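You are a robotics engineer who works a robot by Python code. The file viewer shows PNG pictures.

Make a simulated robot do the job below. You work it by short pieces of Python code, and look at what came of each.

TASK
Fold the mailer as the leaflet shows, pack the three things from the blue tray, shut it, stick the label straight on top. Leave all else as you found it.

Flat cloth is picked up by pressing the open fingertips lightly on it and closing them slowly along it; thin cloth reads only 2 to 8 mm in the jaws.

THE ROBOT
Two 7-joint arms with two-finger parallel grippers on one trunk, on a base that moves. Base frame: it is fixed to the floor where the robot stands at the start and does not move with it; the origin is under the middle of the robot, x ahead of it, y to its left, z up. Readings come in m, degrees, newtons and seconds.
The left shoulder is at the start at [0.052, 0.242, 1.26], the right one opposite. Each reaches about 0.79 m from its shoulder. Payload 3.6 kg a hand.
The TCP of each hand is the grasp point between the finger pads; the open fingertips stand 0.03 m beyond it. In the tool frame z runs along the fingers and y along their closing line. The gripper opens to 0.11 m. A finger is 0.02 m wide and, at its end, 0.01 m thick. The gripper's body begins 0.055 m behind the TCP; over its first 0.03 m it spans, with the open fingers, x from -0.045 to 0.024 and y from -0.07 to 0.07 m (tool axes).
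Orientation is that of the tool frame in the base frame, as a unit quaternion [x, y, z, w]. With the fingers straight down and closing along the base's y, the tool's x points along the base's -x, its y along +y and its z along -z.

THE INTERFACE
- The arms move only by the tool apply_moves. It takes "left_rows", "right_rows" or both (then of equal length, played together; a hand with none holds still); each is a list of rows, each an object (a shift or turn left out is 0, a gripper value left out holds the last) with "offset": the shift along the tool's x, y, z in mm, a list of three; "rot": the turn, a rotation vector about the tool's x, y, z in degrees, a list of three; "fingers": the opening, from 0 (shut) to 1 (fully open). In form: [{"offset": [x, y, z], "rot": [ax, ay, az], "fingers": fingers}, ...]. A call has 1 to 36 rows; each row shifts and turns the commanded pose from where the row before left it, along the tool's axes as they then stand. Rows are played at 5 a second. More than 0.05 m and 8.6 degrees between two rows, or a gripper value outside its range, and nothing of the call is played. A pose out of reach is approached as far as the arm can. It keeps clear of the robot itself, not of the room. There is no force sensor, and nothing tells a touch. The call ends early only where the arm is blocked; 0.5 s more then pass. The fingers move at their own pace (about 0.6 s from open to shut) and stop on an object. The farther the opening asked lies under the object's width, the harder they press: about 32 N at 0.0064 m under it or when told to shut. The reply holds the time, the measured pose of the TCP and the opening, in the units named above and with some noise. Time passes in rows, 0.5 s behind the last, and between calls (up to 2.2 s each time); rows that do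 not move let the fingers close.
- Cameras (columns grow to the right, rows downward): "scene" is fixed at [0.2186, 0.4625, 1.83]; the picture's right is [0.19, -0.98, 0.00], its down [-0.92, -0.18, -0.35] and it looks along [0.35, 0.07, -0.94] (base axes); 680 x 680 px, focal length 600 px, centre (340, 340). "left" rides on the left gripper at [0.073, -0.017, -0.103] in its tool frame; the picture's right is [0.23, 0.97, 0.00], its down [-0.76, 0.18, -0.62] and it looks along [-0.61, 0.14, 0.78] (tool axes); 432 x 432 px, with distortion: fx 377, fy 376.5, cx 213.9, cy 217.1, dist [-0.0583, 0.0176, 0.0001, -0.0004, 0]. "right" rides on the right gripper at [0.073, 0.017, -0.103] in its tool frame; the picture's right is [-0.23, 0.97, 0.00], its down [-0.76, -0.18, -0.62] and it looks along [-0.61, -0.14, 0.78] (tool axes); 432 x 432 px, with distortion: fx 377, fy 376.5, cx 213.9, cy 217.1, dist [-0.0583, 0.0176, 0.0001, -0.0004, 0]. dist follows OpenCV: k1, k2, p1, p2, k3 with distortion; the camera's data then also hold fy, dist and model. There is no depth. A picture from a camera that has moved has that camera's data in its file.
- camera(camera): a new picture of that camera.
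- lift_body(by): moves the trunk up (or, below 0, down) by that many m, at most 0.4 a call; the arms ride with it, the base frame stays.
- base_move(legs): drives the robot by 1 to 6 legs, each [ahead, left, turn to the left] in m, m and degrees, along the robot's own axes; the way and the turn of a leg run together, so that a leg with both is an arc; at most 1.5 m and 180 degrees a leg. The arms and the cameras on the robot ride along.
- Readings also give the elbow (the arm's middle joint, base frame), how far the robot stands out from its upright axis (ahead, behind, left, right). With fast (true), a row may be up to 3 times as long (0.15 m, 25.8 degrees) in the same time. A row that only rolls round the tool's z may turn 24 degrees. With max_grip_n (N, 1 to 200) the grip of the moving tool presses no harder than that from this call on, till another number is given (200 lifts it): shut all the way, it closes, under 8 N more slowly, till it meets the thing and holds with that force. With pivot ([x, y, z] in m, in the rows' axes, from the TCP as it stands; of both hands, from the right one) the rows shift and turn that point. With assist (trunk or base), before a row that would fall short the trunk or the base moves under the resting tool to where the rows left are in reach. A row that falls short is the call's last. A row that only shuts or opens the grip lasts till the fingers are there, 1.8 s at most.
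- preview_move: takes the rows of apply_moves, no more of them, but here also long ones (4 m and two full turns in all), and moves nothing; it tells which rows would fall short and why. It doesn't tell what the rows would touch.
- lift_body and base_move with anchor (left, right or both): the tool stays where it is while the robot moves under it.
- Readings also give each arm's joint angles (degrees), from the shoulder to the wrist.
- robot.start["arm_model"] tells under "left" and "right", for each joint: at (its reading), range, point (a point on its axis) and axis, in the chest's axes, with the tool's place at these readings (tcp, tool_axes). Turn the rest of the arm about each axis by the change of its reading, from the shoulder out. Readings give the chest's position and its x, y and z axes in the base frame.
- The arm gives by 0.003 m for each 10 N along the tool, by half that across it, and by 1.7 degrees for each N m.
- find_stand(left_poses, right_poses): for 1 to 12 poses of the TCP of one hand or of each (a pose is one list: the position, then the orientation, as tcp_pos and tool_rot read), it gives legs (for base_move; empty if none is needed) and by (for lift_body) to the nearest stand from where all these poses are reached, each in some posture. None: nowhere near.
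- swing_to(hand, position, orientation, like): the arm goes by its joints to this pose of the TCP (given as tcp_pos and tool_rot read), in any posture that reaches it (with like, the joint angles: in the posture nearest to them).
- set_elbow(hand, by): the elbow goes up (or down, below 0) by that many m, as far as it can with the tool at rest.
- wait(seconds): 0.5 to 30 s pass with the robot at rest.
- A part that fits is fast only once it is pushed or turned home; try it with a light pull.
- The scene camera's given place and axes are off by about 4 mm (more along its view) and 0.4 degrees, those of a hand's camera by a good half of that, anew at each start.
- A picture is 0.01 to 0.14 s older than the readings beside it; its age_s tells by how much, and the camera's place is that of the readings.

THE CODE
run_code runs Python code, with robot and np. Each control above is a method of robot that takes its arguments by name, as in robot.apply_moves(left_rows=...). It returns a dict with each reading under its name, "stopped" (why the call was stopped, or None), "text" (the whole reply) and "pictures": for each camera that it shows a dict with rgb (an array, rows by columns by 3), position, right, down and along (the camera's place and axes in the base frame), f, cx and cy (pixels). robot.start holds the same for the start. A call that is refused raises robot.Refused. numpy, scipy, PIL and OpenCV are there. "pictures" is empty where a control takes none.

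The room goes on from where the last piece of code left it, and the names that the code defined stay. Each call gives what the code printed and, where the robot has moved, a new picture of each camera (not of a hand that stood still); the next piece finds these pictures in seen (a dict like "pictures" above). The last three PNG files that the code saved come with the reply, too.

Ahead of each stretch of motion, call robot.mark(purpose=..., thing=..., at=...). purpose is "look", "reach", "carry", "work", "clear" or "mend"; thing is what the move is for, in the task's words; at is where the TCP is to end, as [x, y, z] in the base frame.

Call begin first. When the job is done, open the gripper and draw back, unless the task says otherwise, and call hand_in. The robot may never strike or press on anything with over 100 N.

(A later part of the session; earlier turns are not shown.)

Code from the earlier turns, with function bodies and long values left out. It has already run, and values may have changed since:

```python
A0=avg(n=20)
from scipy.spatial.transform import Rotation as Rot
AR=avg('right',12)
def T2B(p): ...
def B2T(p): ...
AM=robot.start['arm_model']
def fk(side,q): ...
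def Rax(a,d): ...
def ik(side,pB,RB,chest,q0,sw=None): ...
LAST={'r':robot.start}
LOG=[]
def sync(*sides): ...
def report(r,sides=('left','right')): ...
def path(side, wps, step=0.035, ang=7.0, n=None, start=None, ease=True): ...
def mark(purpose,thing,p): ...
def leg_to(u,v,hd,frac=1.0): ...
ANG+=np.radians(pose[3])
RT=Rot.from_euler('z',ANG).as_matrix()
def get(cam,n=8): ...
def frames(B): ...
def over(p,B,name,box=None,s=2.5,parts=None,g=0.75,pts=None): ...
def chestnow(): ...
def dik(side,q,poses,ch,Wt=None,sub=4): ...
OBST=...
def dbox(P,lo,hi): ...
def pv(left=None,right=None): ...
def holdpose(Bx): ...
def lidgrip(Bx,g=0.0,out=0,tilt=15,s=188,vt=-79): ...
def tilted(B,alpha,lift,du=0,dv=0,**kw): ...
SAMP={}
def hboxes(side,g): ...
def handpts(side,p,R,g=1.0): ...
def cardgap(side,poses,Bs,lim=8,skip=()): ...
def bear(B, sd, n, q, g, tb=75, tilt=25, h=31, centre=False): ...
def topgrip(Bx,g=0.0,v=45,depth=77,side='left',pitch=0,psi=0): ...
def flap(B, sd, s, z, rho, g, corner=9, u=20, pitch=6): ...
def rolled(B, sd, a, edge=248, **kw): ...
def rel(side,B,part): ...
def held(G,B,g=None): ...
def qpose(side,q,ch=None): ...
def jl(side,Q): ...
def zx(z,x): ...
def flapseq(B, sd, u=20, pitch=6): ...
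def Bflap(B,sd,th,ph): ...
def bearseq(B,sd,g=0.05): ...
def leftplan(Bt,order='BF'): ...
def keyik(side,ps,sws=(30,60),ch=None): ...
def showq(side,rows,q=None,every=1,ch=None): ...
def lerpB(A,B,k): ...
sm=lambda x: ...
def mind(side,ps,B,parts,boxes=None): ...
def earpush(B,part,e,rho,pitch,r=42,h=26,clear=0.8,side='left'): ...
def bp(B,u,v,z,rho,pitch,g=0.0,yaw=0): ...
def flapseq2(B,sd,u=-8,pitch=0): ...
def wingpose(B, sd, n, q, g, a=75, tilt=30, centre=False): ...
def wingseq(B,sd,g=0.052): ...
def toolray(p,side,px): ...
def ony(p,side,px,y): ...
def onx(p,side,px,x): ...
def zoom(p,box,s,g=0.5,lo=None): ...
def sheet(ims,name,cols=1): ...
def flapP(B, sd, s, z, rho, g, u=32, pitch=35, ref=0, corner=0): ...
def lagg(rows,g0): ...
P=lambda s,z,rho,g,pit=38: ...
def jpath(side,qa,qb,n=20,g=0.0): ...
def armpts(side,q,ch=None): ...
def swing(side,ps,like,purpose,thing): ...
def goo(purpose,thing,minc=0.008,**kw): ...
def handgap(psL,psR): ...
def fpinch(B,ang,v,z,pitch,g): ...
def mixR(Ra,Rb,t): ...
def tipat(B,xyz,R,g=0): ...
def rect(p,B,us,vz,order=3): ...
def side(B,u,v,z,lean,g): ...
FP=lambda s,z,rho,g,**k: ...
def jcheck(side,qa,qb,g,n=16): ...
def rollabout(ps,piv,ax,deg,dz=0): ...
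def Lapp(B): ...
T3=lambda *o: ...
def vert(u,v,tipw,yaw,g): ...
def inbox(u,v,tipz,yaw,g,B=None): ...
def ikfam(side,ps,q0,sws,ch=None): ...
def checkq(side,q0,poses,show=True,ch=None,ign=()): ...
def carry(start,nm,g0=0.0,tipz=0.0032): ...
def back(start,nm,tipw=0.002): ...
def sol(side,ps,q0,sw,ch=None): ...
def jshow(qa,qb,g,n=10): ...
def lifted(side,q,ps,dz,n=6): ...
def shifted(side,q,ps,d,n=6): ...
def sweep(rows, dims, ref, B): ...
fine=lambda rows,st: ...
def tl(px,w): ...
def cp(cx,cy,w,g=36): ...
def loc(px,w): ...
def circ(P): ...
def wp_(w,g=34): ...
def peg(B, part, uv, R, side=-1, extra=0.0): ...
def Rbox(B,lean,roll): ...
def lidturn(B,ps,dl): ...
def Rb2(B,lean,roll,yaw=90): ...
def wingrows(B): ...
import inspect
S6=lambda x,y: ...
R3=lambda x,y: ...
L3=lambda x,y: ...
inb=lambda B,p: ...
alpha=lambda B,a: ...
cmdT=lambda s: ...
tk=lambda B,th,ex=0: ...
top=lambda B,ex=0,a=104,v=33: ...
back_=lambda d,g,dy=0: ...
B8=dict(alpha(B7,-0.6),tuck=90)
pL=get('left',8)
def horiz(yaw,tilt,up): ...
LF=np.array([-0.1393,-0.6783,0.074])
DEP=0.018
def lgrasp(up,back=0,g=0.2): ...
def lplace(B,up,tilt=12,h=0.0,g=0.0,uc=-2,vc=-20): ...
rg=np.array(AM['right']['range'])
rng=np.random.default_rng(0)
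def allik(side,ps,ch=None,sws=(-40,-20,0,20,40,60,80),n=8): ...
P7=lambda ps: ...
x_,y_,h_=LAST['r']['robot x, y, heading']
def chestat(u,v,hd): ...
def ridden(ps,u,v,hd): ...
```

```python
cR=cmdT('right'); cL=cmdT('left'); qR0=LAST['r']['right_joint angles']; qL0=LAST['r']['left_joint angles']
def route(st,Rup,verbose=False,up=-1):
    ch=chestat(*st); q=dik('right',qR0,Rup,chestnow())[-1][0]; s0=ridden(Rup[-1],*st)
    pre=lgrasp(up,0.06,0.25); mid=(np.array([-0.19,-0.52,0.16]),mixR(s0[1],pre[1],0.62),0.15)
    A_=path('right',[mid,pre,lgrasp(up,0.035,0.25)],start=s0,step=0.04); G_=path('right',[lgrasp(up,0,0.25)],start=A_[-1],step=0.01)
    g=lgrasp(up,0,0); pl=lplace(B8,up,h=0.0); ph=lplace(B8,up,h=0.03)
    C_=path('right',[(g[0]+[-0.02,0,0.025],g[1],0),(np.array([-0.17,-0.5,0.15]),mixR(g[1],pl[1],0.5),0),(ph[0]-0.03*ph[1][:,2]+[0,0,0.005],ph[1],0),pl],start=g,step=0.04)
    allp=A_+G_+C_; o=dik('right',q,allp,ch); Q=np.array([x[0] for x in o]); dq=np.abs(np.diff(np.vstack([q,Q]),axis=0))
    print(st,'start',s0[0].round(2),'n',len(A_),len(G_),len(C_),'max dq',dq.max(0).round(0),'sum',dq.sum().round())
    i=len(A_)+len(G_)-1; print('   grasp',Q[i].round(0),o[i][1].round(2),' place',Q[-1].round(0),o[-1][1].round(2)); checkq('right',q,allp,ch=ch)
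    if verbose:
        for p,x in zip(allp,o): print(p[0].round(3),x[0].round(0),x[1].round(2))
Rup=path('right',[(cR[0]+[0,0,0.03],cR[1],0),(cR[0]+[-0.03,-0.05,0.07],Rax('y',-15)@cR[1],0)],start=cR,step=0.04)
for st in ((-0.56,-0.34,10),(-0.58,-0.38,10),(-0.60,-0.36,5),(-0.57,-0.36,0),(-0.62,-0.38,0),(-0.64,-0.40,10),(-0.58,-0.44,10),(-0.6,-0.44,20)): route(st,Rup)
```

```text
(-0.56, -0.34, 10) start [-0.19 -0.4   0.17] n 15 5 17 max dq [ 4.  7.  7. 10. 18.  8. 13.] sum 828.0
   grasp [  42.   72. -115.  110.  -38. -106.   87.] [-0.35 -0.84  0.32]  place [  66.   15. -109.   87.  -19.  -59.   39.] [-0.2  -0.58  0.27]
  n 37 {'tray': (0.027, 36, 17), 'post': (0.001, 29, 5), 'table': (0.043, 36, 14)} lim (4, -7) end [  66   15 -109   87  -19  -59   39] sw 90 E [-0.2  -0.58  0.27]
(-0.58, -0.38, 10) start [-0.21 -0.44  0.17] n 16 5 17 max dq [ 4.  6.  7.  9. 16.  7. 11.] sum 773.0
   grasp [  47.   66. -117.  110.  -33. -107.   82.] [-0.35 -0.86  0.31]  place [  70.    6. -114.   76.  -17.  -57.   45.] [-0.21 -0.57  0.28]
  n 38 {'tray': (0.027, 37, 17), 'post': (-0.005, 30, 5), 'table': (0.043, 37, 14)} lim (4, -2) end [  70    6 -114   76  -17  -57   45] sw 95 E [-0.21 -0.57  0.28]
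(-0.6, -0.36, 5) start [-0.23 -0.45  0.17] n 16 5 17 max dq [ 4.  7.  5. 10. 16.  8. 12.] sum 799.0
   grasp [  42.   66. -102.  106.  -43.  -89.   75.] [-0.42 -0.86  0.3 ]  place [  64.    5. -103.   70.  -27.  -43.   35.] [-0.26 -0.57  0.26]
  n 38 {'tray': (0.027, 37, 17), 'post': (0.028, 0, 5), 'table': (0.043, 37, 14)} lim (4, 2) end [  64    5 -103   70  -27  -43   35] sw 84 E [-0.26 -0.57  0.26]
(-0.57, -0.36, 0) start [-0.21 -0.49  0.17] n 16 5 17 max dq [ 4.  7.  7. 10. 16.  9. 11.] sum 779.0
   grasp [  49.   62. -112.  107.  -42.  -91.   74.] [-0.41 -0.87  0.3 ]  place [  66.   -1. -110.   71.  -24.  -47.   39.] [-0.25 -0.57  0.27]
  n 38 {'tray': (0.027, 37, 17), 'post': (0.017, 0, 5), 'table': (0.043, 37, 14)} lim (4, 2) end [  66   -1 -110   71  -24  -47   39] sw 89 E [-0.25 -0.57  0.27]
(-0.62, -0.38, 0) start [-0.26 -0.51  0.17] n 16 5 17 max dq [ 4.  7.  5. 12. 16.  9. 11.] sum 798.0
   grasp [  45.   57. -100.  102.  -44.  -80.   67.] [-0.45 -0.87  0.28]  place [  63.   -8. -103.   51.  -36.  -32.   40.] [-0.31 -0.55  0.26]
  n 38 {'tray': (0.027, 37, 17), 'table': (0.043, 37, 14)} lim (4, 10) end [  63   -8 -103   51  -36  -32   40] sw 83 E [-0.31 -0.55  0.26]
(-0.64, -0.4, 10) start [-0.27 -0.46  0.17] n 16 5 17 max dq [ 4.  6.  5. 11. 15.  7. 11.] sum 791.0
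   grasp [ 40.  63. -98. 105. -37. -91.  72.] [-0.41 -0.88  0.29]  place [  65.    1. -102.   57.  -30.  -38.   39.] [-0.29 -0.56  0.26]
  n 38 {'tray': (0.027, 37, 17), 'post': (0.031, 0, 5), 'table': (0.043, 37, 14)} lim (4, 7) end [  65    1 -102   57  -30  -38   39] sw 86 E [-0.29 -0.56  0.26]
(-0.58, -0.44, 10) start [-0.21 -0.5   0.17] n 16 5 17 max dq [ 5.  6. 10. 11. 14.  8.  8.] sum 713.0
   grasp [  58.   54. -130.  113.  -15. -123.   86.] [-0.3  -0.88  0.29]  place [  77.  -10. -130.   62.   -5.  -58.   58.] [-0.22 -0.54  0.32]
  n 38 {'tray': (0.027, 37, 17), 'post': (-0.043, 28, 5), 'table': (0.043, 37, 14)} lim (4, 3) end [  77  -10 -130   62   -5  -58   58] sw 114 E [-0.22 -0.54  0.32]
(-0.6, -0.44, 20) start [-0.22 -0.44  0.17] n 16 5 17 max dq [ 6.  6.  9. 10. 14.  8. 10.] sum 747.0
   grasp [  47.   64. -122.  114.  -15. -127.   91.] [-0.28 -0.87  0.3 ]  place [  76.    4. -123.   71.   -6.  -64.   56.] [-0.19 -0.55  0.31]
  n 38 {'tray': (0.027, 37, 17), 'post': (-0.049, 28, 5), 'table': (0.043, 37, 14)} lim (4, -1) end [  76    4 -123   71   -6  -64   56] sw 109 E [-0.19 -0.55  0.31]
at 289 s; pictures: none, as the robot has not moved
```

```python
def route2(st,sw,up=1,verbose=False,seed=(-20,5,20,105,120,-25,-10)):
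    ch=chestat(*st); q=dik('right',qR0,Rup,chestnow())[-1][0]; s0=ridden(Rup[-1],*st)
    pre=lgrasp(up,0.05,0.25); qp=sol('right',pre,seed,sw,ch)
    J=[qpose('right',q+(qp-q)*k,ch) for k in np.linspace(0,1,9)]
    G_=path('right',[lgrasp(up,0,0.25)],start=pre,step=0.015)
    g=lgrasp(up,0,0); pl=lplace(B8,up,h=0.0); ph=lplace(B8,up,h=0.03)
    C_=path('right',[(g[0]+[-0.015,0,0.025],g[1],0),(np.array([-0.15,-0.5,0.135]),mixR(g[1],pl[1],0.45),0),(ph[0]-0.03*ph[1][:,2]+[0,0,0.005],ph[1],0),pl],start=g,step=0.04)
    allp=G_+C_; o=dik('right',qp,allp,ch); Q=np.array([x[0] for x in o]); dq=np.abs(np.diff(np.vstack([qp,Q]),axis=0))
    print(st,sw,'pre',qp.round(0),'n',len(G_),len(C_),'max dq',dq.max(0).round(0),'sum',dq.sum().round())
    i=len(G_)-1; print('   grasp',Q[i].round(0),o[i][1].round(2),' place',Q[-1].round(0),o[-1][1].round(2)); checkq('right',qp,allp,ch=ch)
    print('   swing tips',[(x[0]+0.03*x[1][:,2]).round(2).tolist() for x in J])
    if verbose:
        for p,x in zip(allp,o): print(p[0].round(3),x[0].round(0),x[1].round(2))
for st in ((-0.56,-0.34,10),(-0.60,-0.36,5),(-0.57,-0.34,0),(-0.62,-0.38,0),(-0.62,-0.36,10)):
    for sw in (5,20):
        try: route2(st,sw)
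        except AssertionError as e: print(st,sw,'noik',e)
```

```text
(-0.56, -0.34, 10) 5 pre [-17. -23.  54. 112. 118. -61.   6.] n 5 17 max dq [5. 5. 5. 8. 6. 6. 5.] sum 334.0
   grasp [-10. -20.  52. 109. 111. -57.   7.] [-0.54 -0.49  0.13]  place [  8. -47.  18.  87.  51. -48.   8.] [-0.47 -0.34  0.21]
  n 22 {'tray': (0.027, 21, 11), 'table': (0.043, 21, 12)} lim (2, -31) end [  8 -47  18  87  51 -48   8] sw -66 E [-0.47 -0.34  0.21]
   swing tips [[-0.18, -0.4, 0.14], [-0.22, -0.33, 0.16], [-0.24, -0.27, 0.21], [-0.23, -0.24, 0.26], [-0.19, -0.25, 0.31], [-0.13, -0.31, 0.32], [-0.08, -0.41, 0.27], [-0.08, -0.54, 0.18], [-0.17, -0.68, 0.07]]
(-0.56, -0.34, 10) 20 pre [-22. -20.  48. 112. 121. -55.   2.] n 5 17 max dq [5. 4. 5. 8. 7. 6. 5.] sum 335.0
   grasp [-15. -16.  46. 110. 113. -50.   4.] [-0.56 -0.52  0.13]  place [  6. -42.  10.  87.  50. -44.  14.] [-0.47 -0.36  0.19]
  n 22 {'tray': (0.027, 21, 11), 'table': (0.043, 21, 12)} lim (2, -24) end [  6 -42  10  87  50 -44  14] sw -57 E [-0.47 -0.36  0.19]
   swing tips [[-0.18, -0.4, 0.14], [-0.23, -0.33, 0.15], [-0.26, -0.27, 0.2], [-0.25, -0.24, 0.25], [-0.21, -0.25, 0.3], [-0.14, -0.3, 0.31], [-0.09, -0.4, 0.26], [-0.09, -0.53, 0.17], [-0.17, -0.68, 0.07]]
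(-0.6, -0.36, 5) 5 pre [-18. -14.  34. 110. 112. -43.   0.] n 5 17 max dq [ 5.  4.  5. 10.  8.  7.  7.] sum 355.0
   grasp [-11. -11.  32. 105. 105. -38.   3.] [-0.59 -0.56  0.12]  place [ 17. -34.   1.  70.  48. -32.  20.] [-0.46 -0.41  0.18]
  n 22 {'tray': (0.027, 21, 11), 'table': (0.043, 21, 12)} lim (2, -17) end [ 17 -34   1  70  48 -32  20] sw -42 E [-0.46 -0.41  0.18]
   swing tips [[-0.23, -0.46, 0.14], [-0.27, -0.38, 0.15], [-0.3, -0.32, 0.18], [-0.29, -0.28, 0.23], [-0.25, -0.28, 0.28], [-0.18, -0.32, 0.3], [-0.13, -0.41, 0.26], [-0.11, -0.54, 0.18], [-0.17, -0.68, 0.07]]
(-0.6, -0.36, 5) 20 pre [-24.  -4.  24. 110. 123. -29. -11.] n 5 17 max dq [ 7. 14. 13. 10.  7. 17. 11.] sum 547.0
   grasp [-17.   1.  20. 105. 118. -22.  -9.] [-0.62 -0.62  0.13]  place [ 35.  -0. -56.  70. 146.  20. -40.] [-0.36 -0.56  0.17]
  n 22 {'tray': (0.027, 21, 11), 'table': (0.043, 21, 12)} lim (5, 13) end [ 35   0 -56  70 146  20 -40] sw 30 E [-0.36 -0.56  0.17]
   swing tips [[-0.23, -0.46, 0.14], [-0.28, -0.39, 0.14], [-0.32, -0.33, 0.17], [-0.32, -0.29, 0.22], [-0.28, -0.28, 0.26], [-0.22, -0.32, 0.28], [-0.15, -0.4, 0.25], [-0.12, -0.53, 0.17], [-0.17, -0.68, 0.07]]
(-0.57, -0.34, 0) 5 pre [-18. -14.  35. 110. 112. -49.   3.] n 5 17 max dq [5. 4. 5. 9. 7. 7. 6.] sum 338.0
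   grasp [-10. -12.  33. 106. 105. -45.   5.] [-0.58 -0.53  0.12]  place [ 11. -38.  -0.  75.  49. -38.  17.] [-0.47 -0.39  0.19]
  n 22 {'tray': (0.027, 21, 11), 'table': (0.043, 21, 12)} lim (2, -20) end [ 11 -38   0  75  49 -38  17] sw -49 E [-0.47 -0.39  0.19]
   swing tips [[-0.21, -0.47, 0.14], [-0.24, -0.39, 0.15], [-0.26, -0.33, 0.18], [-0.25, -0.29, 0.23], [-0.21, -0.29, 0.27], [-0.16, -0.34, 0.29], [-0.11, -0.43, 0.25], [-0.1, -0.55, 0.18], [-0.17, -0.68, 0.07]]
(-0.57, -0.34, 0) 20 pre [-24.  -4.  25. 110. 121. -35.  -6.] n 5 17 max dq [ 4.  7.  5.  9. 16.  7. 14.] sum 419.0
   grasp [-16.  -1.  21. 106. 114. -29.  -4.] [-0.61 -0.59  0.13]  place [ 12. -27. -15.  75.  45. -29.  33.] [-0.46 -0.43  0.16]
  n 22 {'tray': (0.027, 21, 11), 'table': (0.043, 21, 12)} lim (2, -8) end [ 12 -27 -15  75  45 -29  33] sw -30 E [-0.46 -0.43  0.16]
   swing tips [[-0.21, -0.47, 0.14], [-0.25, -0.4, 0.14], [-0.28, -0.33, 0.16], [-0.28, -0.29, 0.21], [-0.25, -0.29, 0.25], [-0.19, -0.33, 0.27], [-0.13, -0.42, 0.24], [-0.12, -0.54, 0.17], [-0.17, -0.68, 0.07]]
(-0.62, -0.38, 0) 5 pre [-17.  -5.  18. 108. 111. -27.  -6.] n 5 17 max dq [ 6.  6.  4. 12. 12.  9. 13.] sum 438.0
   grasp [ -9.  -2.  15. 101. 105. -23.  -3.] [-0.62 -0.62  0.12]  place [ 29. -29. -15.  51.  52. -17.  25.] [-0.43 -0.47  0.19]
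  n 22 {'tray': (0.027, 21, 11), 'table': (0.043, 21, 12)} lim (2, -12) end [ 29 -29 -15  51  52 -17  25] sw -22 E [-0.43 -0.47  0.19]
   swing tips [[-0.26, -0.51, 0.14], [-0.3, -0.44, 0.13], [-0.33, -0.37, 0.16], [-0.32, -0.32, 0.21], [-0.29, -0.31, 0.26], [-0.22, -0.35, 0.28], [-0.16, -0.43, 0.25], [-0.13, -0.54, 0.18], [-0.17, -0.68, 0.07]]
(-0.62, -0.38, 0) 20 pre [-20.   6.   9. 108. 133. -14. -27.] n 5 17 max dq [ 6.  6.  9. 12.  4.  9.  5.] sum 442.0
   grasp [-11.   9.   5. 101. 131. -10. -27.] [-0.63 -0.67  0.12]  place [ 39. -13. -51.  51. 150.   9. -45.] [-0.38 -0.53  0.19]
  n 22 {'tray': (0.027, 21, 11), 'table': (0.043, 21, 12)} lim (5, 8) end [ 39 -13 -51  51 150   9 -45] sw 22 E [-0.38 -0.53  0.19]
   swing tips [[-0.26, -0.51, 0.14], [-0.32, -0.44, 0.13], [-0.36, -0.38, 0.15], [-0.36, -0.33, 0.21], [-0.32, -0.32, 0.26], [-0.25, -0.35, 0.28], [-0.18, -0.43, 0.26], [-0.14, -0.54, 0.18], [-0.17, -0.68, 0.07]]
(-0.62, -0.36, 10) 5 pre [-16. -16.  41. 110. 112. -45.   2.] n 5 17 max dq [ 5.  4.  5. 10.  7.  7.  6.] sum 346.0
   grasp [ -9. -13.  39. 105. 105. -41.   4.] [-0.59 -0.55  0.12]  place [ 20. -33.   8.  71.  49. -33.  20.] [-0.46 -0.41  0.18]
  n 22 {'tray': (0.027, 21, 11), 'table': (0.043, 21, 12)} lim (2, -17) end [ 20 -33   8  71  49 -33  20] sw -43 E [-0.46 -0.41  0.18]
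   swing tips [[-0.24, -0.42, 0.14], [-0.28, -0.35, 0.15], [-0.31, -0.29, 0.19], [-0.3, -0.25, 0.25], [-0.26, -0.26, 0.3], [-0.19, -0.31, 0.31], [-0.12, -0.4, 0.27], [-0.11, -0.53, 0.18], [-0.17, -0.68, 0.07]]
(-0.62, -0.36, 10) 20 pre [-23.  -7.  31. 110. 122. -31.  -9.] n 5 17 max dq [ 7. 23. 19. 10. 10. 29. 14.] sum 578.0
   grasp [-16.  -2.  27. 105. 116. -25.  -7.] [-0.61 -0.61  0.13]  place [ 36.   4. -53.  71. 145.  21. -38.] [-0.35 -0.56  0.17]
  n 22 {'tray': (0.027, 21, 11), 'table': (0.043, 21, 12)} lim (5, 13) end [ 36   4 -53  71 145  21 -38] sw 33 E [-0.35 -0.56  0.17]
   swing tips [[-0.24, -0.42, 0.14], [-0.3, -0.36, 0.14], [-0.34, -0.3, 0.17], [-0.34, -0.26, 0.23], [-0.29, -0.26, 0.28], [-0.22, -0.3, 0.29], [-0.15, -0.39, 0.26], [-0.12, -0.52, 0.17], [-0.17, -0.68, 0.07]]
at 289 s; pictures: none, as the robot has not moved
```

```python
for st in ((-0.58,-0.33,10),(-0.60,-0.34,5),(-0.60,-0.32,0),(-0.62,-0.38,0),(-0.62,-0.34,12)):
    for sw in (45,60):
        try: route2(st,sw,seed=(-5,35,-25,105,85,35,15))
        except AssertionError as e: print(st,sw,'noik',e)
sheet([zoom(A0,(340,250,680,680),1.6,0.55),zoom(AR,(0,0,432,432),1.6,0.55)],'a.png',2)
print(B2T(np.array(robot.start['right_elbow'])) if 'right_elbow' in robot.start else [k for k in robot.start])
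```

```text
(-0.58, -0.33, 10) 45 pre [-42.  27.   9. 110.  39.  30.  65.] n 5 17 max dq [4. 6. 3. 8. 3. 9. 3.] sum 330.0
   grasp [-32.  27.   8. 107.  42.  23.  65.] [-0.6  -0.73  0.19]  place [ 11. -14. -17.  85.  33. -26.  57.] [-0.44 -0.47  0.13]
  n 22 {'tray': (0.027, 21, 11), 'table': (0.043, 21, 12)} lim (2, 7) end [ 11 -14 -17  85  33 -26  57] sw -15 E [-0.44 -0.47  0.13]
   swing tips [[-0.2, -0.39, 0.14], [-0.25, -0.34, 0.11], [-0.26, -0.29, 0.11], [-0.24, -0.26, 0.12], [-0.19, -0.27, 0.12], [-0.14, -0.33, 0.1], [-0.11, -0.43, 0.08], [-0.12, -0.56, 0.06], [-0.17, -0.68, 0.07]]
(-0.58, -0.33, 10) 60 pre [-40.  19.  15. 110.  15.  24.  88.] n 5 17 max dq [5. 3. 5. 8. 2. 7. 2.] sum 308.0
   grasp [-31.  20.  14. 107.  17.  18.  89.] [-0.61 -0.7   0.17]  place [ 15.  -5. -28.  85.  17. -22.  84.] [-0.42 -0.5   0.13]
  n 22 {'tray': (0.027, 21, 11), 'table': (0.043, 21, 12)} lim (4, 16) end [ 15  -5 -28  85  17 -22  84] sw 0 E [-0.42 -0.5   0.13]
   swing tips [[-0.2, -0.39, 0.14], [-0.23, -0.33, 0.12], [-0.24, -0.28, 0.12], [-0.2, -0.25, 0.13], [-0.15, -0.27, 0.13], [-0.1, -0.34, 0.11], [-0.08, -0.45, 0.08], [-0.11, -0.57, 0.07], [-0.17, -0.68, 0.07]]
(-0.6, -0.34, 5) 45 pre [-30.  15.  13. 109. -10.  16. 111.] n 5 17 max dq [5. 3. 6. 9. 3. 7. 2.] sum 327.0
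   grasp [-21.  17.  10. 104.  -9.  12. 112.] [-0.62 -0.68  0.15]  place [ 27.  -3. -42.  74.   1. -17. 110.] [-0.39 -0.53  0.15]
  n 22 {'tray': (0.027, 21, 11), 'table': (0.043, 21, 12)} lim (2, 20) end [ 27  -3 -42  74   1 -17 110] sw 15 E [-0.39 -0.53  0.15]
   swing tips [[-0.23, -0.44, 0.14], [-0.24, -0.37, 0.12], [-0.22, -0.32, 0.13], [-0.17, -0.3, 0.14], [-0.12, -0.33, 0.14], [-0.08, -0.4, 0.13], [-0.07, -0.5, 0.11], [-0.1, -0.6, 0.09], [-0.17, -0.68, 0.07]]
(-0.6, -0.34, 5) 60 pre [-31.  26.   5. 109.  35.  21.  70.] n 5 17 max dq [4. 5. 4. 9. 2. 8. 3.] sum 317.0
   grasp [-22.  25.   4. 104.  37.  15.  70.] [-0.62 -0.72  0.16]  place [ 20. -13. -26.  74.  31. -20.  64.] [-0.43 -0.48  0.14]
  n 22 {'tray': (0.027, 21, 11), 'table': (0.043, 21, 12)} lim (2, 8) end [ 20 -13 -26  74  31 -20  64] sw -6 E [-0.43 -0.48  0.14]
   swing tips [[-0.23, -0.44, 0.14], [-0.26, -0.38, 0.11], [-0.27, -0.33, 0.11], [-0.24, -0.3, 0.12], [-0.19, -0.31, 0.12], [-0.14, -0.36, 0.11], [-0.12, -0.45, 0.09], [-0.12, -0.57, 0.07], [-0.17, -0.68, 0.07]]
(-0.6, -0.32, 0) 45 pre [-25.  31.  -0. 106.  38.  20.  70.] n 5 17 max dq [4. 5. 3. 9. 2. 8. 3.] sum 323.0
   grasp [-15.  30.  -3. 100.  40.  15.  70.] [-0.61 -0.72  0.16]  place [ 23. -12. -31.  71.  36. -19.  63.] [-0.43 -0.48  0.15]
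  n 22 {'tray': (0.027, 21, 11), 'table': (0.043, 21, 12)} lim (2, 10) end [ 23 -12 -31  71  36 -19  63] sw -1 E [-0.43 -0.48  0.15]
   swing tips [[-0.24, -0.45, 0.14], [-0.26, -0.4, 0.11], [-0.26, -0.35, 0.11], [-0.24, -0.32, 0.11], [-0.19, -0.33, 0.11], [-0.14, -0.39, 0.1], [-0.12, -0.47, 0.09], [-0.13, -0.58, 0.07], [-0.17, -0.68, 0.07]]
(-0.6, -0.32, 0) 60 pre [-25.  32.  -1. 106.  40.  21.  69.] n 5 17 max dq [4. 6. 3. 9. 2. 8. 3.] sum 325.0
   grasp [-15.  31.  -3. 100.  41.  16.  69.] [-0.61 -0.72  0.16]  place [ 23. -12. -31.  71.  36. -20.  62.] [-0.43 -0.48  0.15]
  n 22 {'tray': (0.027, 21, 11), 'table': (0.043, 21, 12)} lim (2, 10) end [ 23 -12 -31  71  36 -20  62] sw -1 E [-0.43 -0.48  0.15]
   swing tips [[-0.24, -0.45, 0.14], [-0.26, -0.4, 0.11], [-0.27, -0.35, 0.11], [-0.24, -0.32, 0.11], [-0.19, -0.33, 0.11], [-0.15, -0.38, 0.1], [-0.12, -0.47, 0.09], [-0.13, -0.58, 0.07], [-0.17, -0.68, 0.07]]
(-0.62, -0.38, 0) 45 pre [-20.  26.  -8. 108.  58.  18.  45.] n 5 17 max dq [ 6.  7.  5. 12.  7. 10.  5.] sum 387.0
   grasp [-11.  23.  -8. 101.  60.  13.  44.] [-0.62 -0.74  0.14]  place [ 30. -25. -22.  51.  47. -14.  37.] [-0.43 -0.48  0.19]
  n 22 {'tray': (0.027, 21, 11), 'table': (0.043, 21, 12)} lim (2, -7) end [ 30 -25 -22  51  47 -14  37] sw -13 E [-0.43 -0.48  0.19]
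   swing tips [[-0.26, -0.51, 0.14], [-0.29, -0.45, 0.11], [-0.31, -0.4, 0.11], [-0.29, -0.36, 0.13], [-0.25, -0.35, 0.14], [-0.2, -0.38, 0.14], [-0.15, -0.46, 0.12], [-0.14, -0.56, 0.1], [-0.17, -0.68, 0.07]]
(-0.62, -0.38, 0) 60 pre [-17.  37. -18. 108.  72.  32.  30.] n 5 17 max dq [ 6.  6.  8. 12. 11.  9. 12.] sum 511.0
   grasp [ -8.  34. -19. 101.  77.  26.  29.] [-0.6  -0.79  0.16]  place [ 41. -12. -56.  51. 141.  11. -32.] [-0.38 -0.53  0.19]
  n 22 {'tray': (0.027, 21, 11), 'table': (0.043, 21, 12)} lim (2, 11) end [ 41 -12 -56  51 141  11 -32] sw 27 E [-0.38 -0.53  0.19]
   swing tips [[-0.26, -0.51, 0.14], [-0.31, -0.46, 0.11], [-0.33, -0.41, 0.1], [-0.32, -0.36, 0.12], [-0.27, -0.35, 0.13], [-0.22, -0.38, 0.13], [-0.17, -0.46, 0.12], [-0.15, -0.56, 0.09], [-0.17, -0.68, 0.07]]
(-0.62, -0.34, 12) 45 pre [-33.  13.  19. 109.  -7.  18. 109.] n 5 17 max dq [5. 3. 6. 9. 3. 7. 2.] sum 318.0
   grasp [-24.  15.  17. 104.  -6.  13. 110.] [-0.62 -0.68  0.15]  place [ 25.   1. -35.  77.   3. -18. 108.] [-0.39 -0.53  0.14]
  n 22 {'tray': (0.027, 21, 11), 'table': (0.043, 21, 12)} lim (4, 20) end [ 25   1 -35  77   3 -18 108] sw 15 E [-0.39 -0.53  0.14]
   swing tips [[-0.24, -0.39, 0.14], [-0.26, -0.33, 0.13], [-0.25, -0.27, 0.13], [-0.2, -0.25, 0.15], [-0.14, -0.28, 0.15], [-0.09, -0.36, 0.13], [-0.07, -0.47, 0.11], [-0.1, -0.58, 0.08], [-0.17, -0.68, 0.07]]
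(-0.62, -0.34, 12) 60 pre [-37.  28.   8. 109.  47.  28.  59.] n 5 17 max dq [ 4.  7.  3.  9.  3. 10.  4.] sum 341.0
   grasp [-27.  28.   7. 104.  50.  21.  59.] [-0.61 -0.74  0.18]  place [ 18. -15. -12.  77.  39. -25.  51.] [-0.44 -0.46  0.14]
  n 22 {'tray': (0.027, 21, 11), 'table': (0.043, 21, 12)} lim (2, 4) end [ 18 -15 -12  77  39 -25  51] sw -15 E [-0.44 -0.46  0.14]
   swing tips [[-0.24, -0.39, 0.14], [-0.29, -0.34, 0.11], [-0.31, -0.29, 0.11], [-0.28, -0.26, 0.12], [-0.23, -0.26, 0.12], [-0.17, -0.32, 0.11], [-0.13, -0.42, 0.09], [-0.13, -0.55, 0.07], [-0.17, -0.68, 0.07]]
[-0.4024 -0.8656  0.4082]
at 289 s; pictures: a.png
```

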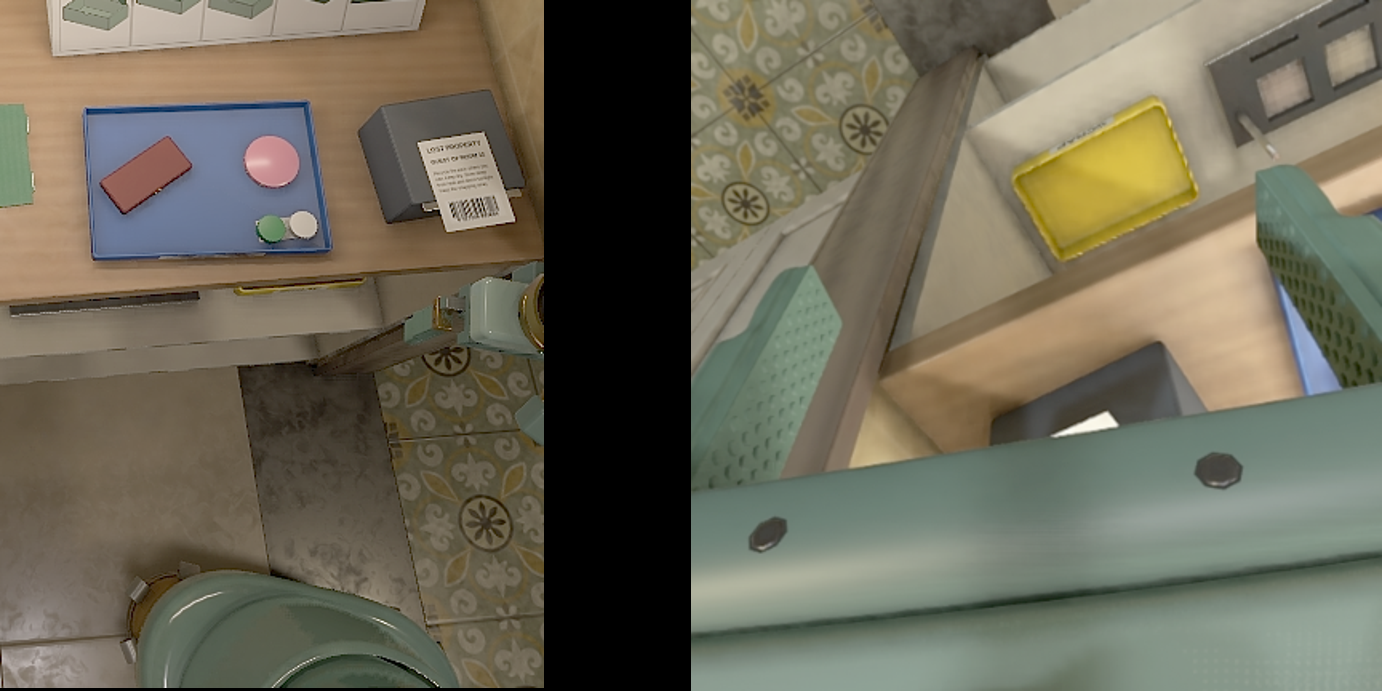

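```python
seenb=[]
for c_,r_ in LOG:
    b=r_.get('robot x, y, heading')
    if b:
        t=tuple(np.r_[B2T(np.array([b[0],b[1],0]))[:2].round(2),round(b[2]-np.degrees(ANG))])
        if not seenb or np.abs(np.array(t)-seenb[-1]).max()>0.015 and (np.abs(np.array(t)-seenb[-1])[:2].max()>0.015 or abs(t[2]-seenb[-1][2])>1.5): seenb.append(np.array(t))
print(np.array(seenb))
def handmin(side,ps,boxes):
    m=(9,)
    for k,(lo,hi) in hboxes(side,ps[2]).items():
        G=np.array(np.meshgrid(*[np.linspace(a,b,4) for a,b in zip(lo,hi)])).reshape(3,-1).T@ps[1].T+ps[0]
        for kb,(l2,h2) in boxes.items():
            d=dbox(G,l2,h2).min()
            if d<m[0]: m=(round(float(d),3),k,kb)
    return m
OB2={k:OBST[k] for k in ('printer','tray','table','post')}
st=(-0.60,-0.34,5); ch=chestat(*st)
for upw in ((-0.02,-0.03,0.08),(-0.05,-0.06,0.10)):
  Rup=path('right',[(cR[0]+[0,0,0.03],cR[1],0),(cR[0]+upw,cR[1],0)],start=cR,step=0.04); q=dik('right',qR0,Rup,chestnow())[-1][0]
  for bk,hh in ((0.07,0.0),(0.09,0.02),(0.11,0.03)):
    pre=lgrasp(1,bk,0.25); pre=(pre[0]+[0,0,hh],pre[1],0.25)
    qp=ik('right',T2B(pre[0]),RT@pre[1],ch,np.array([-33,15,13,109,-10,16,111.]))[0]
    J=[qpose('right',q+(qp-q)*k,ch)+(0.0,) for k in np.linspace(0,1,21)]
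    print(upw,bk,hh,q.round(0),qp.round(0),min(handmin('right',p,OB2) for p in J),min(handgap(cL,p) for p in J)); cardgap('right',J,B8,lim=40,skip=[k for k in SAMP if k not in('lid','front','outR')])
    print('    ',[(x[0]+0.03*x[1][:,2]).round(2).tolist() for x in J[::2]])
```

```text
[[ -0.7   -0.59 -16.  ]
 [ -0.42  -0.27  20.  ]
 [ -0.47  -0.3   34.  ]]
(-0.02, -0.03, 0.08) 0.07 0.0 [  63.   32.  -66.  121.  119. -136.   37.] [-33.  14.  14. 110. -10.  19. 110.] (0.0, 'f-', 'printer') (223, ('f-', 'f+'))
     [[-0.22, -0.42, 0.15], [-0.22, -0.37, 0.14], [-0.2, -0.34, 0.13], [-0.17, -0.32, 0.13], [-0.13, -0.33, 0.13], [-0.1, -0.36, 0.13], [-0.07, -0.42, 0.11], [-0.07, -0.49, 0.1], [-0.09, -0.57, 0.09], [-0.13, -0.63, 0.08], [-0.19, -0.68, 0.07]]
(-0.02, -0.03, 0.08) 0.09 0.02 [  63.   32.  -66.  121.  119. -136.   37.] [-38.  14.  16. 116.  -9.  18. 111.] (0.008, 'f-', 'printer') (222, ('f-', 'f+'))
     [[-0.22, -0.42, 0.15], [-0.22, -0.37, 0.14], [-0.21, -0.34, 0.13], [-0.18, -0.32, 0.14], [-0.15, -0.32, 0.14], [-0.11, -0.36, 0.13], [-0.09, -0.42, 0.12], [-0.09, -0.5, 0.11], [-0.11, -0.57, 0.1], [-0.15, -0.64, 0.09], [-0.21, -0.68, 0.09]]
(-0.02, -0.03, 0.08) 0.11 0.03 [  63.   32.  -66.  121.  119. -136.   37.] [-42.  14.  17. 119.  -9.  19. 111.] (0.013, 'f-', 'printer') (220, ('f-', 'f+'))
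     [[-0.22, -0.42, 0.15], [-0.22, -0.37, 0.13], [-0.22, -0.33, 0.13], [-0.19, -0.31, 0.14], [-0.16, -0.32, 0.14], [-0.12, -0.36, 0.13], [-0.1, -0.42, 0.12], [-0.1, -0.5, 0.11], [-0.13, -0.57, 0.1], [-0.17, -0.64, 0.1], [-0.23, -0.68, 0.1]]
(-0.05, -0.06, 0.1) 0.07 0.0 [  67.   35.  -69.  131.  124. -136.   46.] [-33.  14.  14. 110. -10.  19. 110.] (0.004, 'f-', 'printer') (220, ('box', 'f+'))
     [[-0.26, -0.43, 0.17], [-0.26, -0.38, 0.16], [-0.24, -0.33, 0.16], [-0.2, -0.31, 0.17], [-0.16, -0.31, 0.18], [-0.11, -0.34, 0.17], [-0.08, -0.4, 0.15], [-0.07, -0.48, 0.13], [-0.09, -0.56, 0.11], [-0.13, -0.63, 0.09], [-0.19, -0.68, 0.07]]
(-0.05, -0.06, 0.1) 0.09 0.02 [  67.   35.  -69.  131.  124. -136.   46.] [-38.  14.  16. 116.  -9.  18. 111.] (0.019, 'f-', 'printer') (217, ('box', 'f+'))
     [[-0.26, -0.43, 0.17], [-0.26, -0.38, 0.16], [-0.25, -0.33, 0.16], [-0.21, -0.31, 0.17], [-0.17, -0.31, 0.18], [-0.13, -0.34, 0.17], [-0.1, -0.4, 0.16], [-0.09, -0.48, 0.14], [-0.11, -0.56, 0.12], [-0.15, -0.63, 0.1], [-0.21, -0.68, 0.09]]
(-0.05, -0.06, 0.1) 0.11 0.03 [  67.   35.  -69.  131.  124. -136.   46.] [-42.  14.  17. 119.  -9.  19. 111.] (0.029, 'f-', 'printer') (214, ('box', 'f+'))
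     [[-0.26, -0.43, 0.17], [-0.26, -0.38, 0.16], [-0.25, -0.33, 0.16], [-0.22, -0.3, 0.17], [-0.18, -0.31, 0.18], [-0.14, -0.34, 0.17], [-0.11, -0.4, 0.16], [-0.1, -0.48, 0.14], [-0.12, -0.56, 0.12], [-0.17, -0.63, 0.11], [-0.23, -0.68, 0.1]]
at 289 s; pictures: none, as the robot has not moved
```

```python
Rup=path('right',[(cR[0]+[0,0,0.025],cR[1],0),(cR[0]+[0.0,-0.02,0.06],cR[1],0)],start=cR,step=0.04)
def route3(st,verbose=False,up=-1,midp=(-0.19,-0.60,0.135),f=0.6):
    ch=chestat(*st); q=dik('right',qR0,Rup,chestnow())[-1][0]; s0=ridden(Rup[-1],*st)
    pre=lgrasp(up,0.065,0.25); mid=(np.array(midp),mixR(s0[1],pre[1],f),0.15)
    A_=path('right',[mid,(pre[0]+[0,0,0.004],pre[1],0.25),lgrasp(up,0.04,0.25)],start=s0,step=0.04,ang=7.8); G_=path('right',[lgrasp(up,0,0.25)],start=A_[-1],step=0.01)
    g=lgrasp(up,0,0); pl=lplace(B8,up,h=0.0); ph=lplace(B8,up,h=0.03)
    C_=path('right',[(g[0]+[-0.02,0,0.025],g[1],0),(np.array([-0.19,-0.5,0.13]),mixR(g[1],pl[1],0.45),0),(ph[0]-0.03*ph[1][:,2]+[0,0,0.005],ph[1],0),pl],start=g,step=0.04)
    allp=A_+G_+C_; o=dik('right',q,allp,ch); Q=np.array([x[0] for x in o]); dq=np.abs(np.diff(np.vstack([q,Q]),axis=0))
    print(st,'start',s0[0].round(2),'n',len(A_),len(G_),len(C_),'max dq',dq.max(0).round(0),'sum',dq.sum().round(),min(handmin('right',p,OB2) for p in A_[:-3]))
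    i=len(A_)+len(G_)-1; print('   grasp',Q[i].round(0),o[i][1].round(2),' place',Q[-1].round(0),o[-1][1].round(2)); checkq('right',q,allp,ch=ch)
    E=np.array([x[1] for x in o]); print('   elbow-post',(dbox(E,*OBST['post'])-0.07).min().round(3))
    if verbose:
        for p,x in zip(allp,o): print(p[0].round(3),(p[0]+0.03*p[1][:,2]).round(3),x[0].round(0),x[1].round(2))
for st in ((-0.62,-0.37,0),(-0.63,-0.34,0),(-0.64,-0.35,5),(-0.62,-0.33,-3)):
    for mp,f in (((-0.19,-0.60,0.135),0.6),((-0.24,-0.60,0.11),0.45),((-0.22,-0.56,0.12),0.7)): route3(st,midp=mp,f=f)
```

```text
(-0.62, -0.37, 0) start [-0.22 -0.49  0.16] n 14 6 17 max dq [ 8.  6.  4. 12. 21. 12. 15.] sum 985.0 (0.034, 'f+', 'printer')
   grasp [  7.  52. -48. 101. -68. -52.  52.] [-0.54 -0.85  0.22]  place [ 46.  -7. -68.  54. -40. -16.  -4.] [-0.36 -0.55  0.2 ]
  n 37 {'tray': (0.027, 36, 17), 'table': (0.043, 36, 14)} lim (4, 9) end [ 46  -7 -68  54 -40 -16  -4] sw 42 E [-0.36 -0.55  0.2 ]
   elbow-post 0.08
(-0.62, -0.37, 0) start [-0.22 -0.49  0.16] n 14 6 17 max dq [ 9.  6.  4. 12. 17. 13. 11.] sum 993.0 (0.053, 'f-', 'printer')
   grasp [  8.  52. -48. 101. -67. -52.  52.] [-0.54 -0.85  0.22]  place [ 46.  -7. -68.  54. -40. -16.  -4.] [-0.36 -0.55  0.2 ]
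  n 37 {'tray': (0.027, 36, 17), 'table': (0.043, 36, 14)} lim (4, 5) end [ 46  -7 -68  54 -40 -16  -4] sw 42 E [-0.36 -0.55  0.2 ]
   elbow-post 0.084
(-0.62, -0.37, 0) start [-0.22 -0.49  0.16] n 15 6 17 max dq [ 5.  6.  3. 12. 17.  9. 14.] sum 869.0 (0.046, 'f+', 'printer')
   grasp [ 26.  58. -74. 101. -55. -67.  60.] [-0.49 -0.86  0.25]  place [ 54.  -5. -84.  54. -41. -24.  19.] [-0.33 -0.56  0.23]
  n 38 {'tray': (0.027, 37, 17), 'table': (0.043, 37, 14)} lim (4, 7) end [ 54  -5 -84  54 -41 -24  19] sw 61 E [-0.33 -0.56  0.23]
   elbow-post 0.078
(-0.63, -0.34, 0) start [-0.23 -0.46  0.16] n 14 6 17 max dq [10.  6.  6. 11. 25. 13. 18.] sum 1086.0 (0.034, 'f+', 'printer')
   grasp [ -0.  48. -32.  98. -80. -39.  54.] [-0.57 -0.8   0.21]  place [ 44.  -3. -64.  58. -32. -13. -15.] [-0.37 -0.54  0.19]
  n 37 {'tray': (0.027, 36, 17), 'table': (0.043, 36, 14)} lim (4, 11) end [ 44  -3 -64  58 -32 -13 -15] sw 41 E [-0.37 -0.54  0.19]
   elbow-post 0.097
(-0.63, -0.34, 0) start [-0.23 -0.46  0.16] n 14 6 17 max dq [10.  6.  6. 11. 19. 15. 13.] sum 1090.0 (0.053, 'f-', 'printer')
   grasp [  1.  49. -35.  98. -79. -40.  55.] [-0.57 -0.81  0.21]  place [ 45.  -3. -65.  58. -33. -14. -14.] [-0.37 -0.54  0.2 ]
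  n 37 {'tray': (0.027, 36, 17), 'table': (0.043, 36, 14)} lim (4, 7) end [ 45  -3 -65  58 -33 -14 -14] sw 42 E [-0.37 -0.54  0.2 ]
   elbow-post 0.101
(-0.63, -0.34, 0) start [-0.23 -0.46  0.16] n 14 6 17 max dq [ 5.  6.  4. 11. 20. 11. 17.] sum 920.0 (0.046, 'f+', 'printer')
   grasp [ 20.  59. -65.  98. -62. -59.  63.] [-0.52 -0.84  0.25]  place [ 51.  -1. -77.  58. -41. -19.  10.] [-0.35 -0.55  0.21]
  n 37 {'tray': (0.027, 36, 17), 'table': (0.043, 36, 14)} lim (4, 7) end [ 51  -1 -77  58 -41 -19  10] sw 56 E [-0.35 -0.55  0.21]
   elbow-post 0.096
(-0.64, -0.35, 5) start [-0.23 -0.43  0.16] n 14 6 17 max dq [ 9.  6.  5. 11. 22. 13. 15.] sum 1059.0 (0.034, 'f+', 'printer')
   grasp [ -2.  53. -35. 100. -72. -49.  56.] [-0.55 -0.83  0.23]  place [ 45.   1. -64.  61. -33. -17. -10.] [-0.36 -0.55  0.19]
  n 37 {'tray': (0.027, 36, 17), 'table': (0.043, 36, 14)} lim (4, 9) end [ 45   1 -64  61 -33 -17 -10] sw 43 E [-0.36 -0.55  0.19]
   elbow-post 0.082
(-0.64, -0.35, 5) start [-0.23 -0.43  0.16] n 14 6 17 max dq [10.  7.  6. 11. 19. 16. 11.] sum 1060.0 (0.053, 'f-', 'printer')
   grasp [ -1.  55. -38. 100. -70. -51.  57.] [-0.54 -0.83  0.23]  place [ 45.   1. -64.  61. -34. -17.  -8.] [-0.36 -0.55  0.2 ]
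  n 37 {'tray': (0.027, 36, 17), 'table': (0.043, 36, 14)} lim (4, 5) end [ 45   1 -64  61 -34 -17  -8] sw 44 E [-0.36 -0.55  0.2 ]
   elbow-post 0.084
(-0.64, -0.35, 5) start [-0.23 -0.43  0.16] n 14 6 17 max dq [ 6.  6.  2. 11. 18. 11. 16.] sum 903.0 (0.046, 'f+', 'printer')
   grasp [ 19.  63. -67. 100. -57. -67.  65.] [-0.49 -0.85  0.27]  place [ 52.   4. -78.  61. -39. -23.  13.] [-0.33 -0.56  0.22]
  n 37 {'tray': (0.027, 36, 17), 'table': (0.043, 36, 14)} lim (4, 6) end [ 52   4 -78  61 -39 -23  13] sw 60 E [-0.33 -0.56  0.22]
   elbow-post 0.082
(-0.62, -0.33, -3) start [-0.23 -0.47  0.16] n 14 6 17 max dq [10.  6.  7. 11. 28. 14. 22.] sum 1128.0 (0.034, 'f+', 'printer')
   grasp [ -0.  45. -30.  97. -88. -32.  55.] [-0.59 -0.78  0.19]  place [ 44.  -4. -65.  59. -30. -13. -19.] [-0.37 -0.54  0.19]
  n 37 {'tray': (0.027, 36, 17), 'table': (0.043, 36, 14)} lim (4, 12) end [ 44  -4 -65  59 -30 -13 -19] sw 41 E [-0.37 -0.54  0.19]
   elbow-post 0.106
(-0.62, -0.33, -3) start [-0.23 -0.47  0.16] n 14 6 17 max dq [ 9.  6.  7. 11. 21. 15. 16.] sum 1125.0 (0.053, 'f-', 'printer')
   grasp [  1.  46. -32.  97. -86. -34.  55.] [-0.58 -0.79  0.2 ]  place [ 44.  -4. -66.  59. -30. -13. -17.] [-0.37 -0.54  0.19]
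  n 37 {'tray': (0.027, 36, 17), 'table': (0.043, 36, 14)} lim (4, 8) end [ 44  -4 -66  59 -30 -13 -17] sw 41 E [-0.37 -0.54  0.19]
   elbow-post 0.11
(-0.62, -0.33, -3) start [-0.23 -0.47  0.16] n 15 6 17 max dq [ 5.  6.  4. 11. 19. 11. 17.] sum 935.0 (0.046, 'f+', 'printer')
   grasp [ 20.  57. -63.  97. -66. -55.  62.] [-0.53 -0.83  0.25]  place [ 50.  -2. -77.  59. -40. -17.   6.] [-0.35 -0.55  0.21]
  n 38 {'tray': (0.027, 37, 17), 'table': (0.043, 37, 14)} lim (4, 7) end [ 50  -2 -77  59 -40 -17   6] sw 54 E [-0.35 -0.55  0.21]
   elbow-post 0.104
at 289 s; pictures: none, as the robot has not moved
```

```python
r=goo('clear','mailer lid',right=Rup)
pL2_=get('left',6); pR=get('right',4); pS=get('scene',4)
sheet([zoom(pL,(100,0,250,150),4,0.45),zoom(pL2_,(100,0,250,150),4,0.45)],'a.png',2); over(pR,None,'b.png',(0,0,432,280),2.5,g=0.7)
q=np.array(qL0,float)
for k in np.linspace(0.1,1,10):
    stk=np.array([-0.467,-0.296,34.4])*(1-k)+k*np.array([-0.62,-0.37,0]); o=dik('left',q,[cL],chestat(*stk)); q=o[-1][0]
print(q.round(0),o[-1][1].round(2))
```

```text
right {} q min [  51   25  -63  108  101 -136   22] max [  59   31  -61  115  114 -133   30] end elbow [-0.02 -0.45  0.27]
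4 rows: every row is in reach
t 290.6 stopped: None
  left tcp [-0.1799 -0.0669  0.1179] err mm [0.8 0.1 0.5] deg [0.1 0.1 0. ] w 0.0332 elbow [-0.636 -0.033  0.126] q [  -8   16  -23  121   70  -44 -111]
  right tcp [-0.0732 -0.168   0.1573] err mm [-0.8  0.1  0.3] deg [ 0.1 -0.3  0.1] w 0.0 elbow [-0.016 -0.446  0.271] q [  59   30  -63  116  114 -136   31]
[ -16.   26.    8.  116.   80.  -29. -111.] [-0.64  0.01  0.16]
at 291 s; pictures: scene, right, a.png, b.png
```

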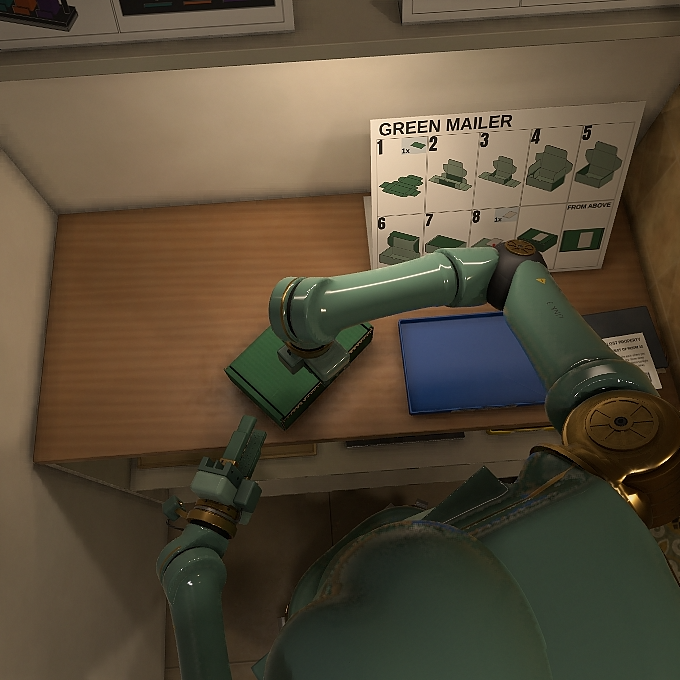

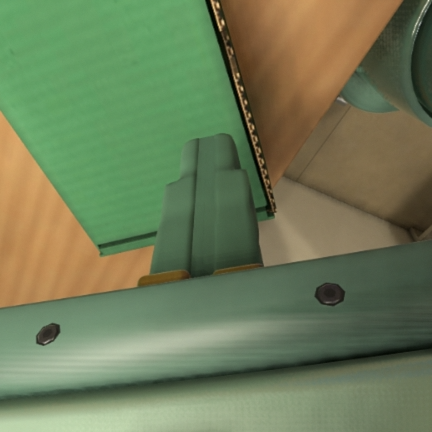

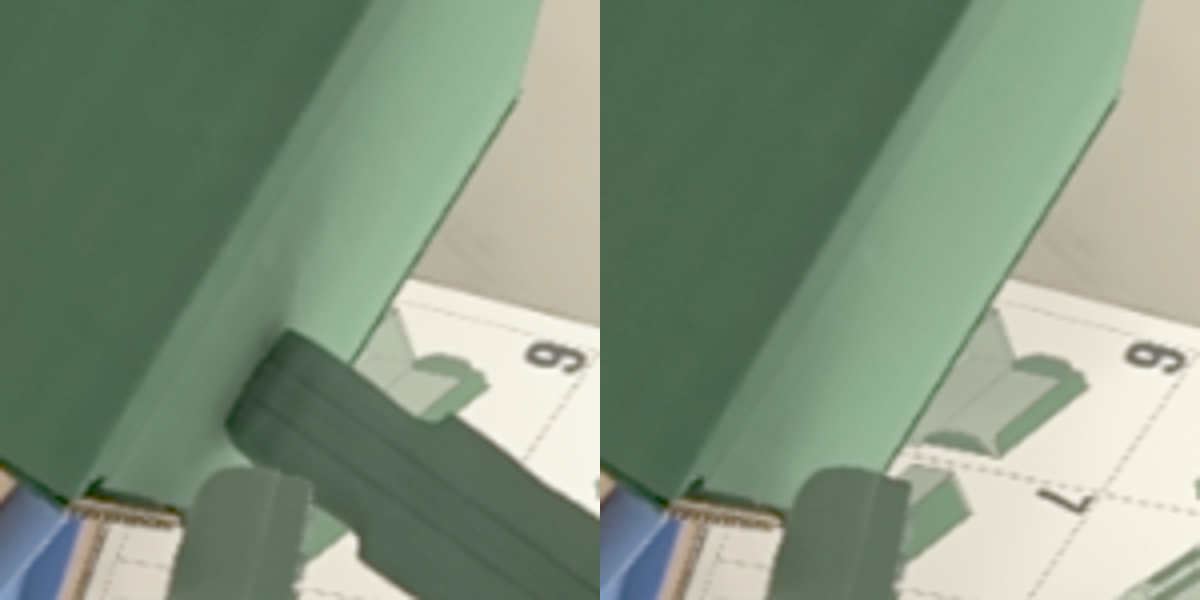

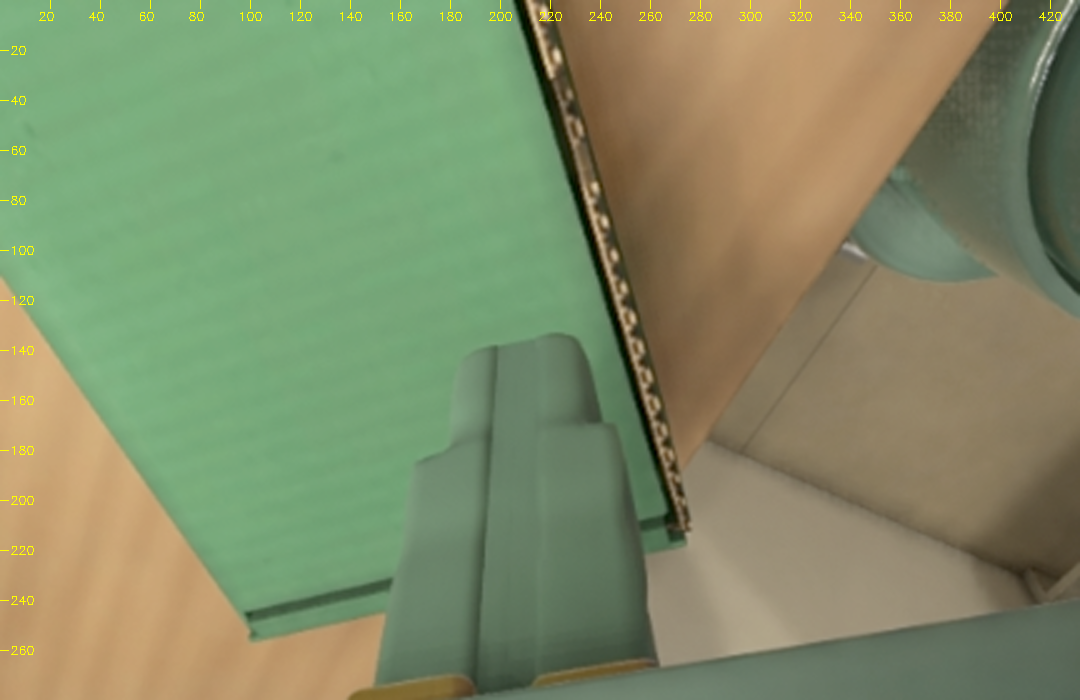

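```python
def arcpose(leg,k):
    x,y,h=LAST['r']['robot x, y, heading']; th=np.radians(leg[2]*k); hr=np.radians(h)
    V=np.eye(2) if abs(th)<1e-6 else np.array([[np.sin(th),-(1-np.cos(th))],[1-np.cos(th),np.sin(th)]])/th
    d=np.array([[np.cos(hr),-np.sin(hr)],[np.sin(hr),np.cos(hr)]])@V@(np.array(leg[:2])*k); p=B2T(np.array([x+d[0],y+d[1],0])); return (p[0],p[1],h+leg[2]*k-np.degrees(ANG))
qR1=np.array(LAST['r']['right_joint angles'])
for st in ((-0.62,-0.37,0),(-0.63,-0.355,2)):
    leg=leg_to(*st); o=[]
    for k in np.linspace(0,1,11):
        ch=chestat(*arcpose(leg,k)); P=np.array([B2T(x) for x in fk('right',qR1)[2]@ch[1].T+ch[0]]); pts=np.vstack([np.linspace(P[1],P[3],6),np.linspace(P[3],P[5],6)])
        ps=qpose('right',qR1,ch)+(0,); o.append((round(float(dbox(pts,*OBST['post']).min()-0.07),3),handgap(cL,ps)[0]))
    print(st,np.round(leg,3),o)
qR0=qR1; cR=cmdT('right'); Rup=[cR]; route3((-0.63,-0.355,2),midp=(-0.22,-0.56,0.12),f=0.7)
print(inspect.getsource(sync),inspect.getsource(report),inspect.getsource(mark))
```

```text
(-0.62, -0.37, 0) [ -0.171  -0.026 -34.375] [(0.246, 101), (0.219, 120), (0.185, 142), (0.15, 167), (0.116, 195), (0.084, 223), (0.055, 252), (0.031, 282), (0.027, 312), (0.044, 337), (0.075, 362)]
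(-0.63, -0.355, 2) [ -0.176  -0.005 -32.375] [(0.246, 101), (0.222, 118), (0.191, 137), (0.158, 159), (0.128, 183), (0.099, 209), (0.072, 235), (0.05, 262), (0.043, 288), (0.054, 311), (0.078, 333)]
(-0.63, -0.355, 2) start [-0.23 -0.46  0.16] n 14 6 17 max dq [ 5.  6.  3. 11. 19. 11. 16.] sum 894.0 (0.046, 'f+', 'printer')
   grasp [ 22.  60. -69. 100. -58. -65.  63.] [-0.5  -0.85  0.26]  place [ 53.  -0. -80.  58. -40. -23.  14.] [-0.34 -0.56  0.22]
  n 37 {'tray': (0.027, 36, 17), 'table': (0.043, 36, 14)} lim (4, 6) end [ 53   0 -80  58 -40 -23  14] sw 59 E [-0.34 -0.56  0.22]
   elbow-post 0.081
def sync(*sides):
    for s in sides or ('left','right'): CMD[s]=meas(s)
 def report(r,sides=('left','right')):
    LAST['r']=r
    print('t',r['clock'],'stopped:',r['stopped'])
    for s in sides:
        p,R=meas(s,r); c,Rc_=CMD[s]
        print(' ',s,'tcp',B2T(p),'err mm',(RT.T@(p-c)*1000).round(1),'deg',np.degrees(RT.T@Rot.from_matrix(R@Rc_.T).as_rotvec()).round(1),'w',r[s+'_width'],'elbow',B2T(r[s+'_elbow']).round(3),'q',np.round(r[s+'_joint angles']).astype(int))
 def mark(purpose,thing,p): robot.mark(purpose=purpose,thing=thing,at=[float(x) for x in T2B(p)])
at 291 s; pictures: none, as the robot has not moved
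```

```python
st=(-0.63,-0.355,2); mark('reach','label',ridden(cR,*st)[0])
r=robot.base_move(legs=[leg_to(*st)],anchor='left'); LAST['r']=r; sync(); report(r); print(r['text'][:400])
x_,y_,h_=r['robot x, y, heading']; print(B2T(np.array([x_,y_,0])).round(3),h_-np.degrees(ANG))
```

```text
t 295.7 stopped: None
  left tcp [-0.1792 -0.0659  0.1182] err mm [0. 0. 0.] deg [0. 0. 0.] w 0.0332 elbow [-0.64   0.012  0.142] q [ -11   23    5  114   75  -33 -107]
  right tcp [-0.2279 -0.4562  0.1576] err mm [0. 0. 0.] deg [0. 0. 0.] w 0.0 elbow [-0.325 -0.723  0.269] q [  58   30  -63  116  114 -136   31]
clock: 295.7
left_tcp_pos: [0.3613, 0.6378, 0.9496]
left_tool_rot: [0.495, 0.602, 0.337, 0.528]
left_width: 0.0332
left_joint angles: [-10.7, 22.6, 4.9, 114.3, 74.9, -33.1, -107.3]
left_elbow: [-0.1034, 0.5895, 0.9734]
right_tcp_pos: [0.4188, 0.2487, 0.989]
right_tool_rot: [0.825, -0.564, 0.005, -0.014]
right_width: 0.0
right_joint angles: [58.5, 30.4, -63.0, 115.7, 113.5, -136.4, 30.7]
right_elbo
[-0.626 -0.357 -0.831] 2.27544159844682
at 296 s; pictures: scene, right
```

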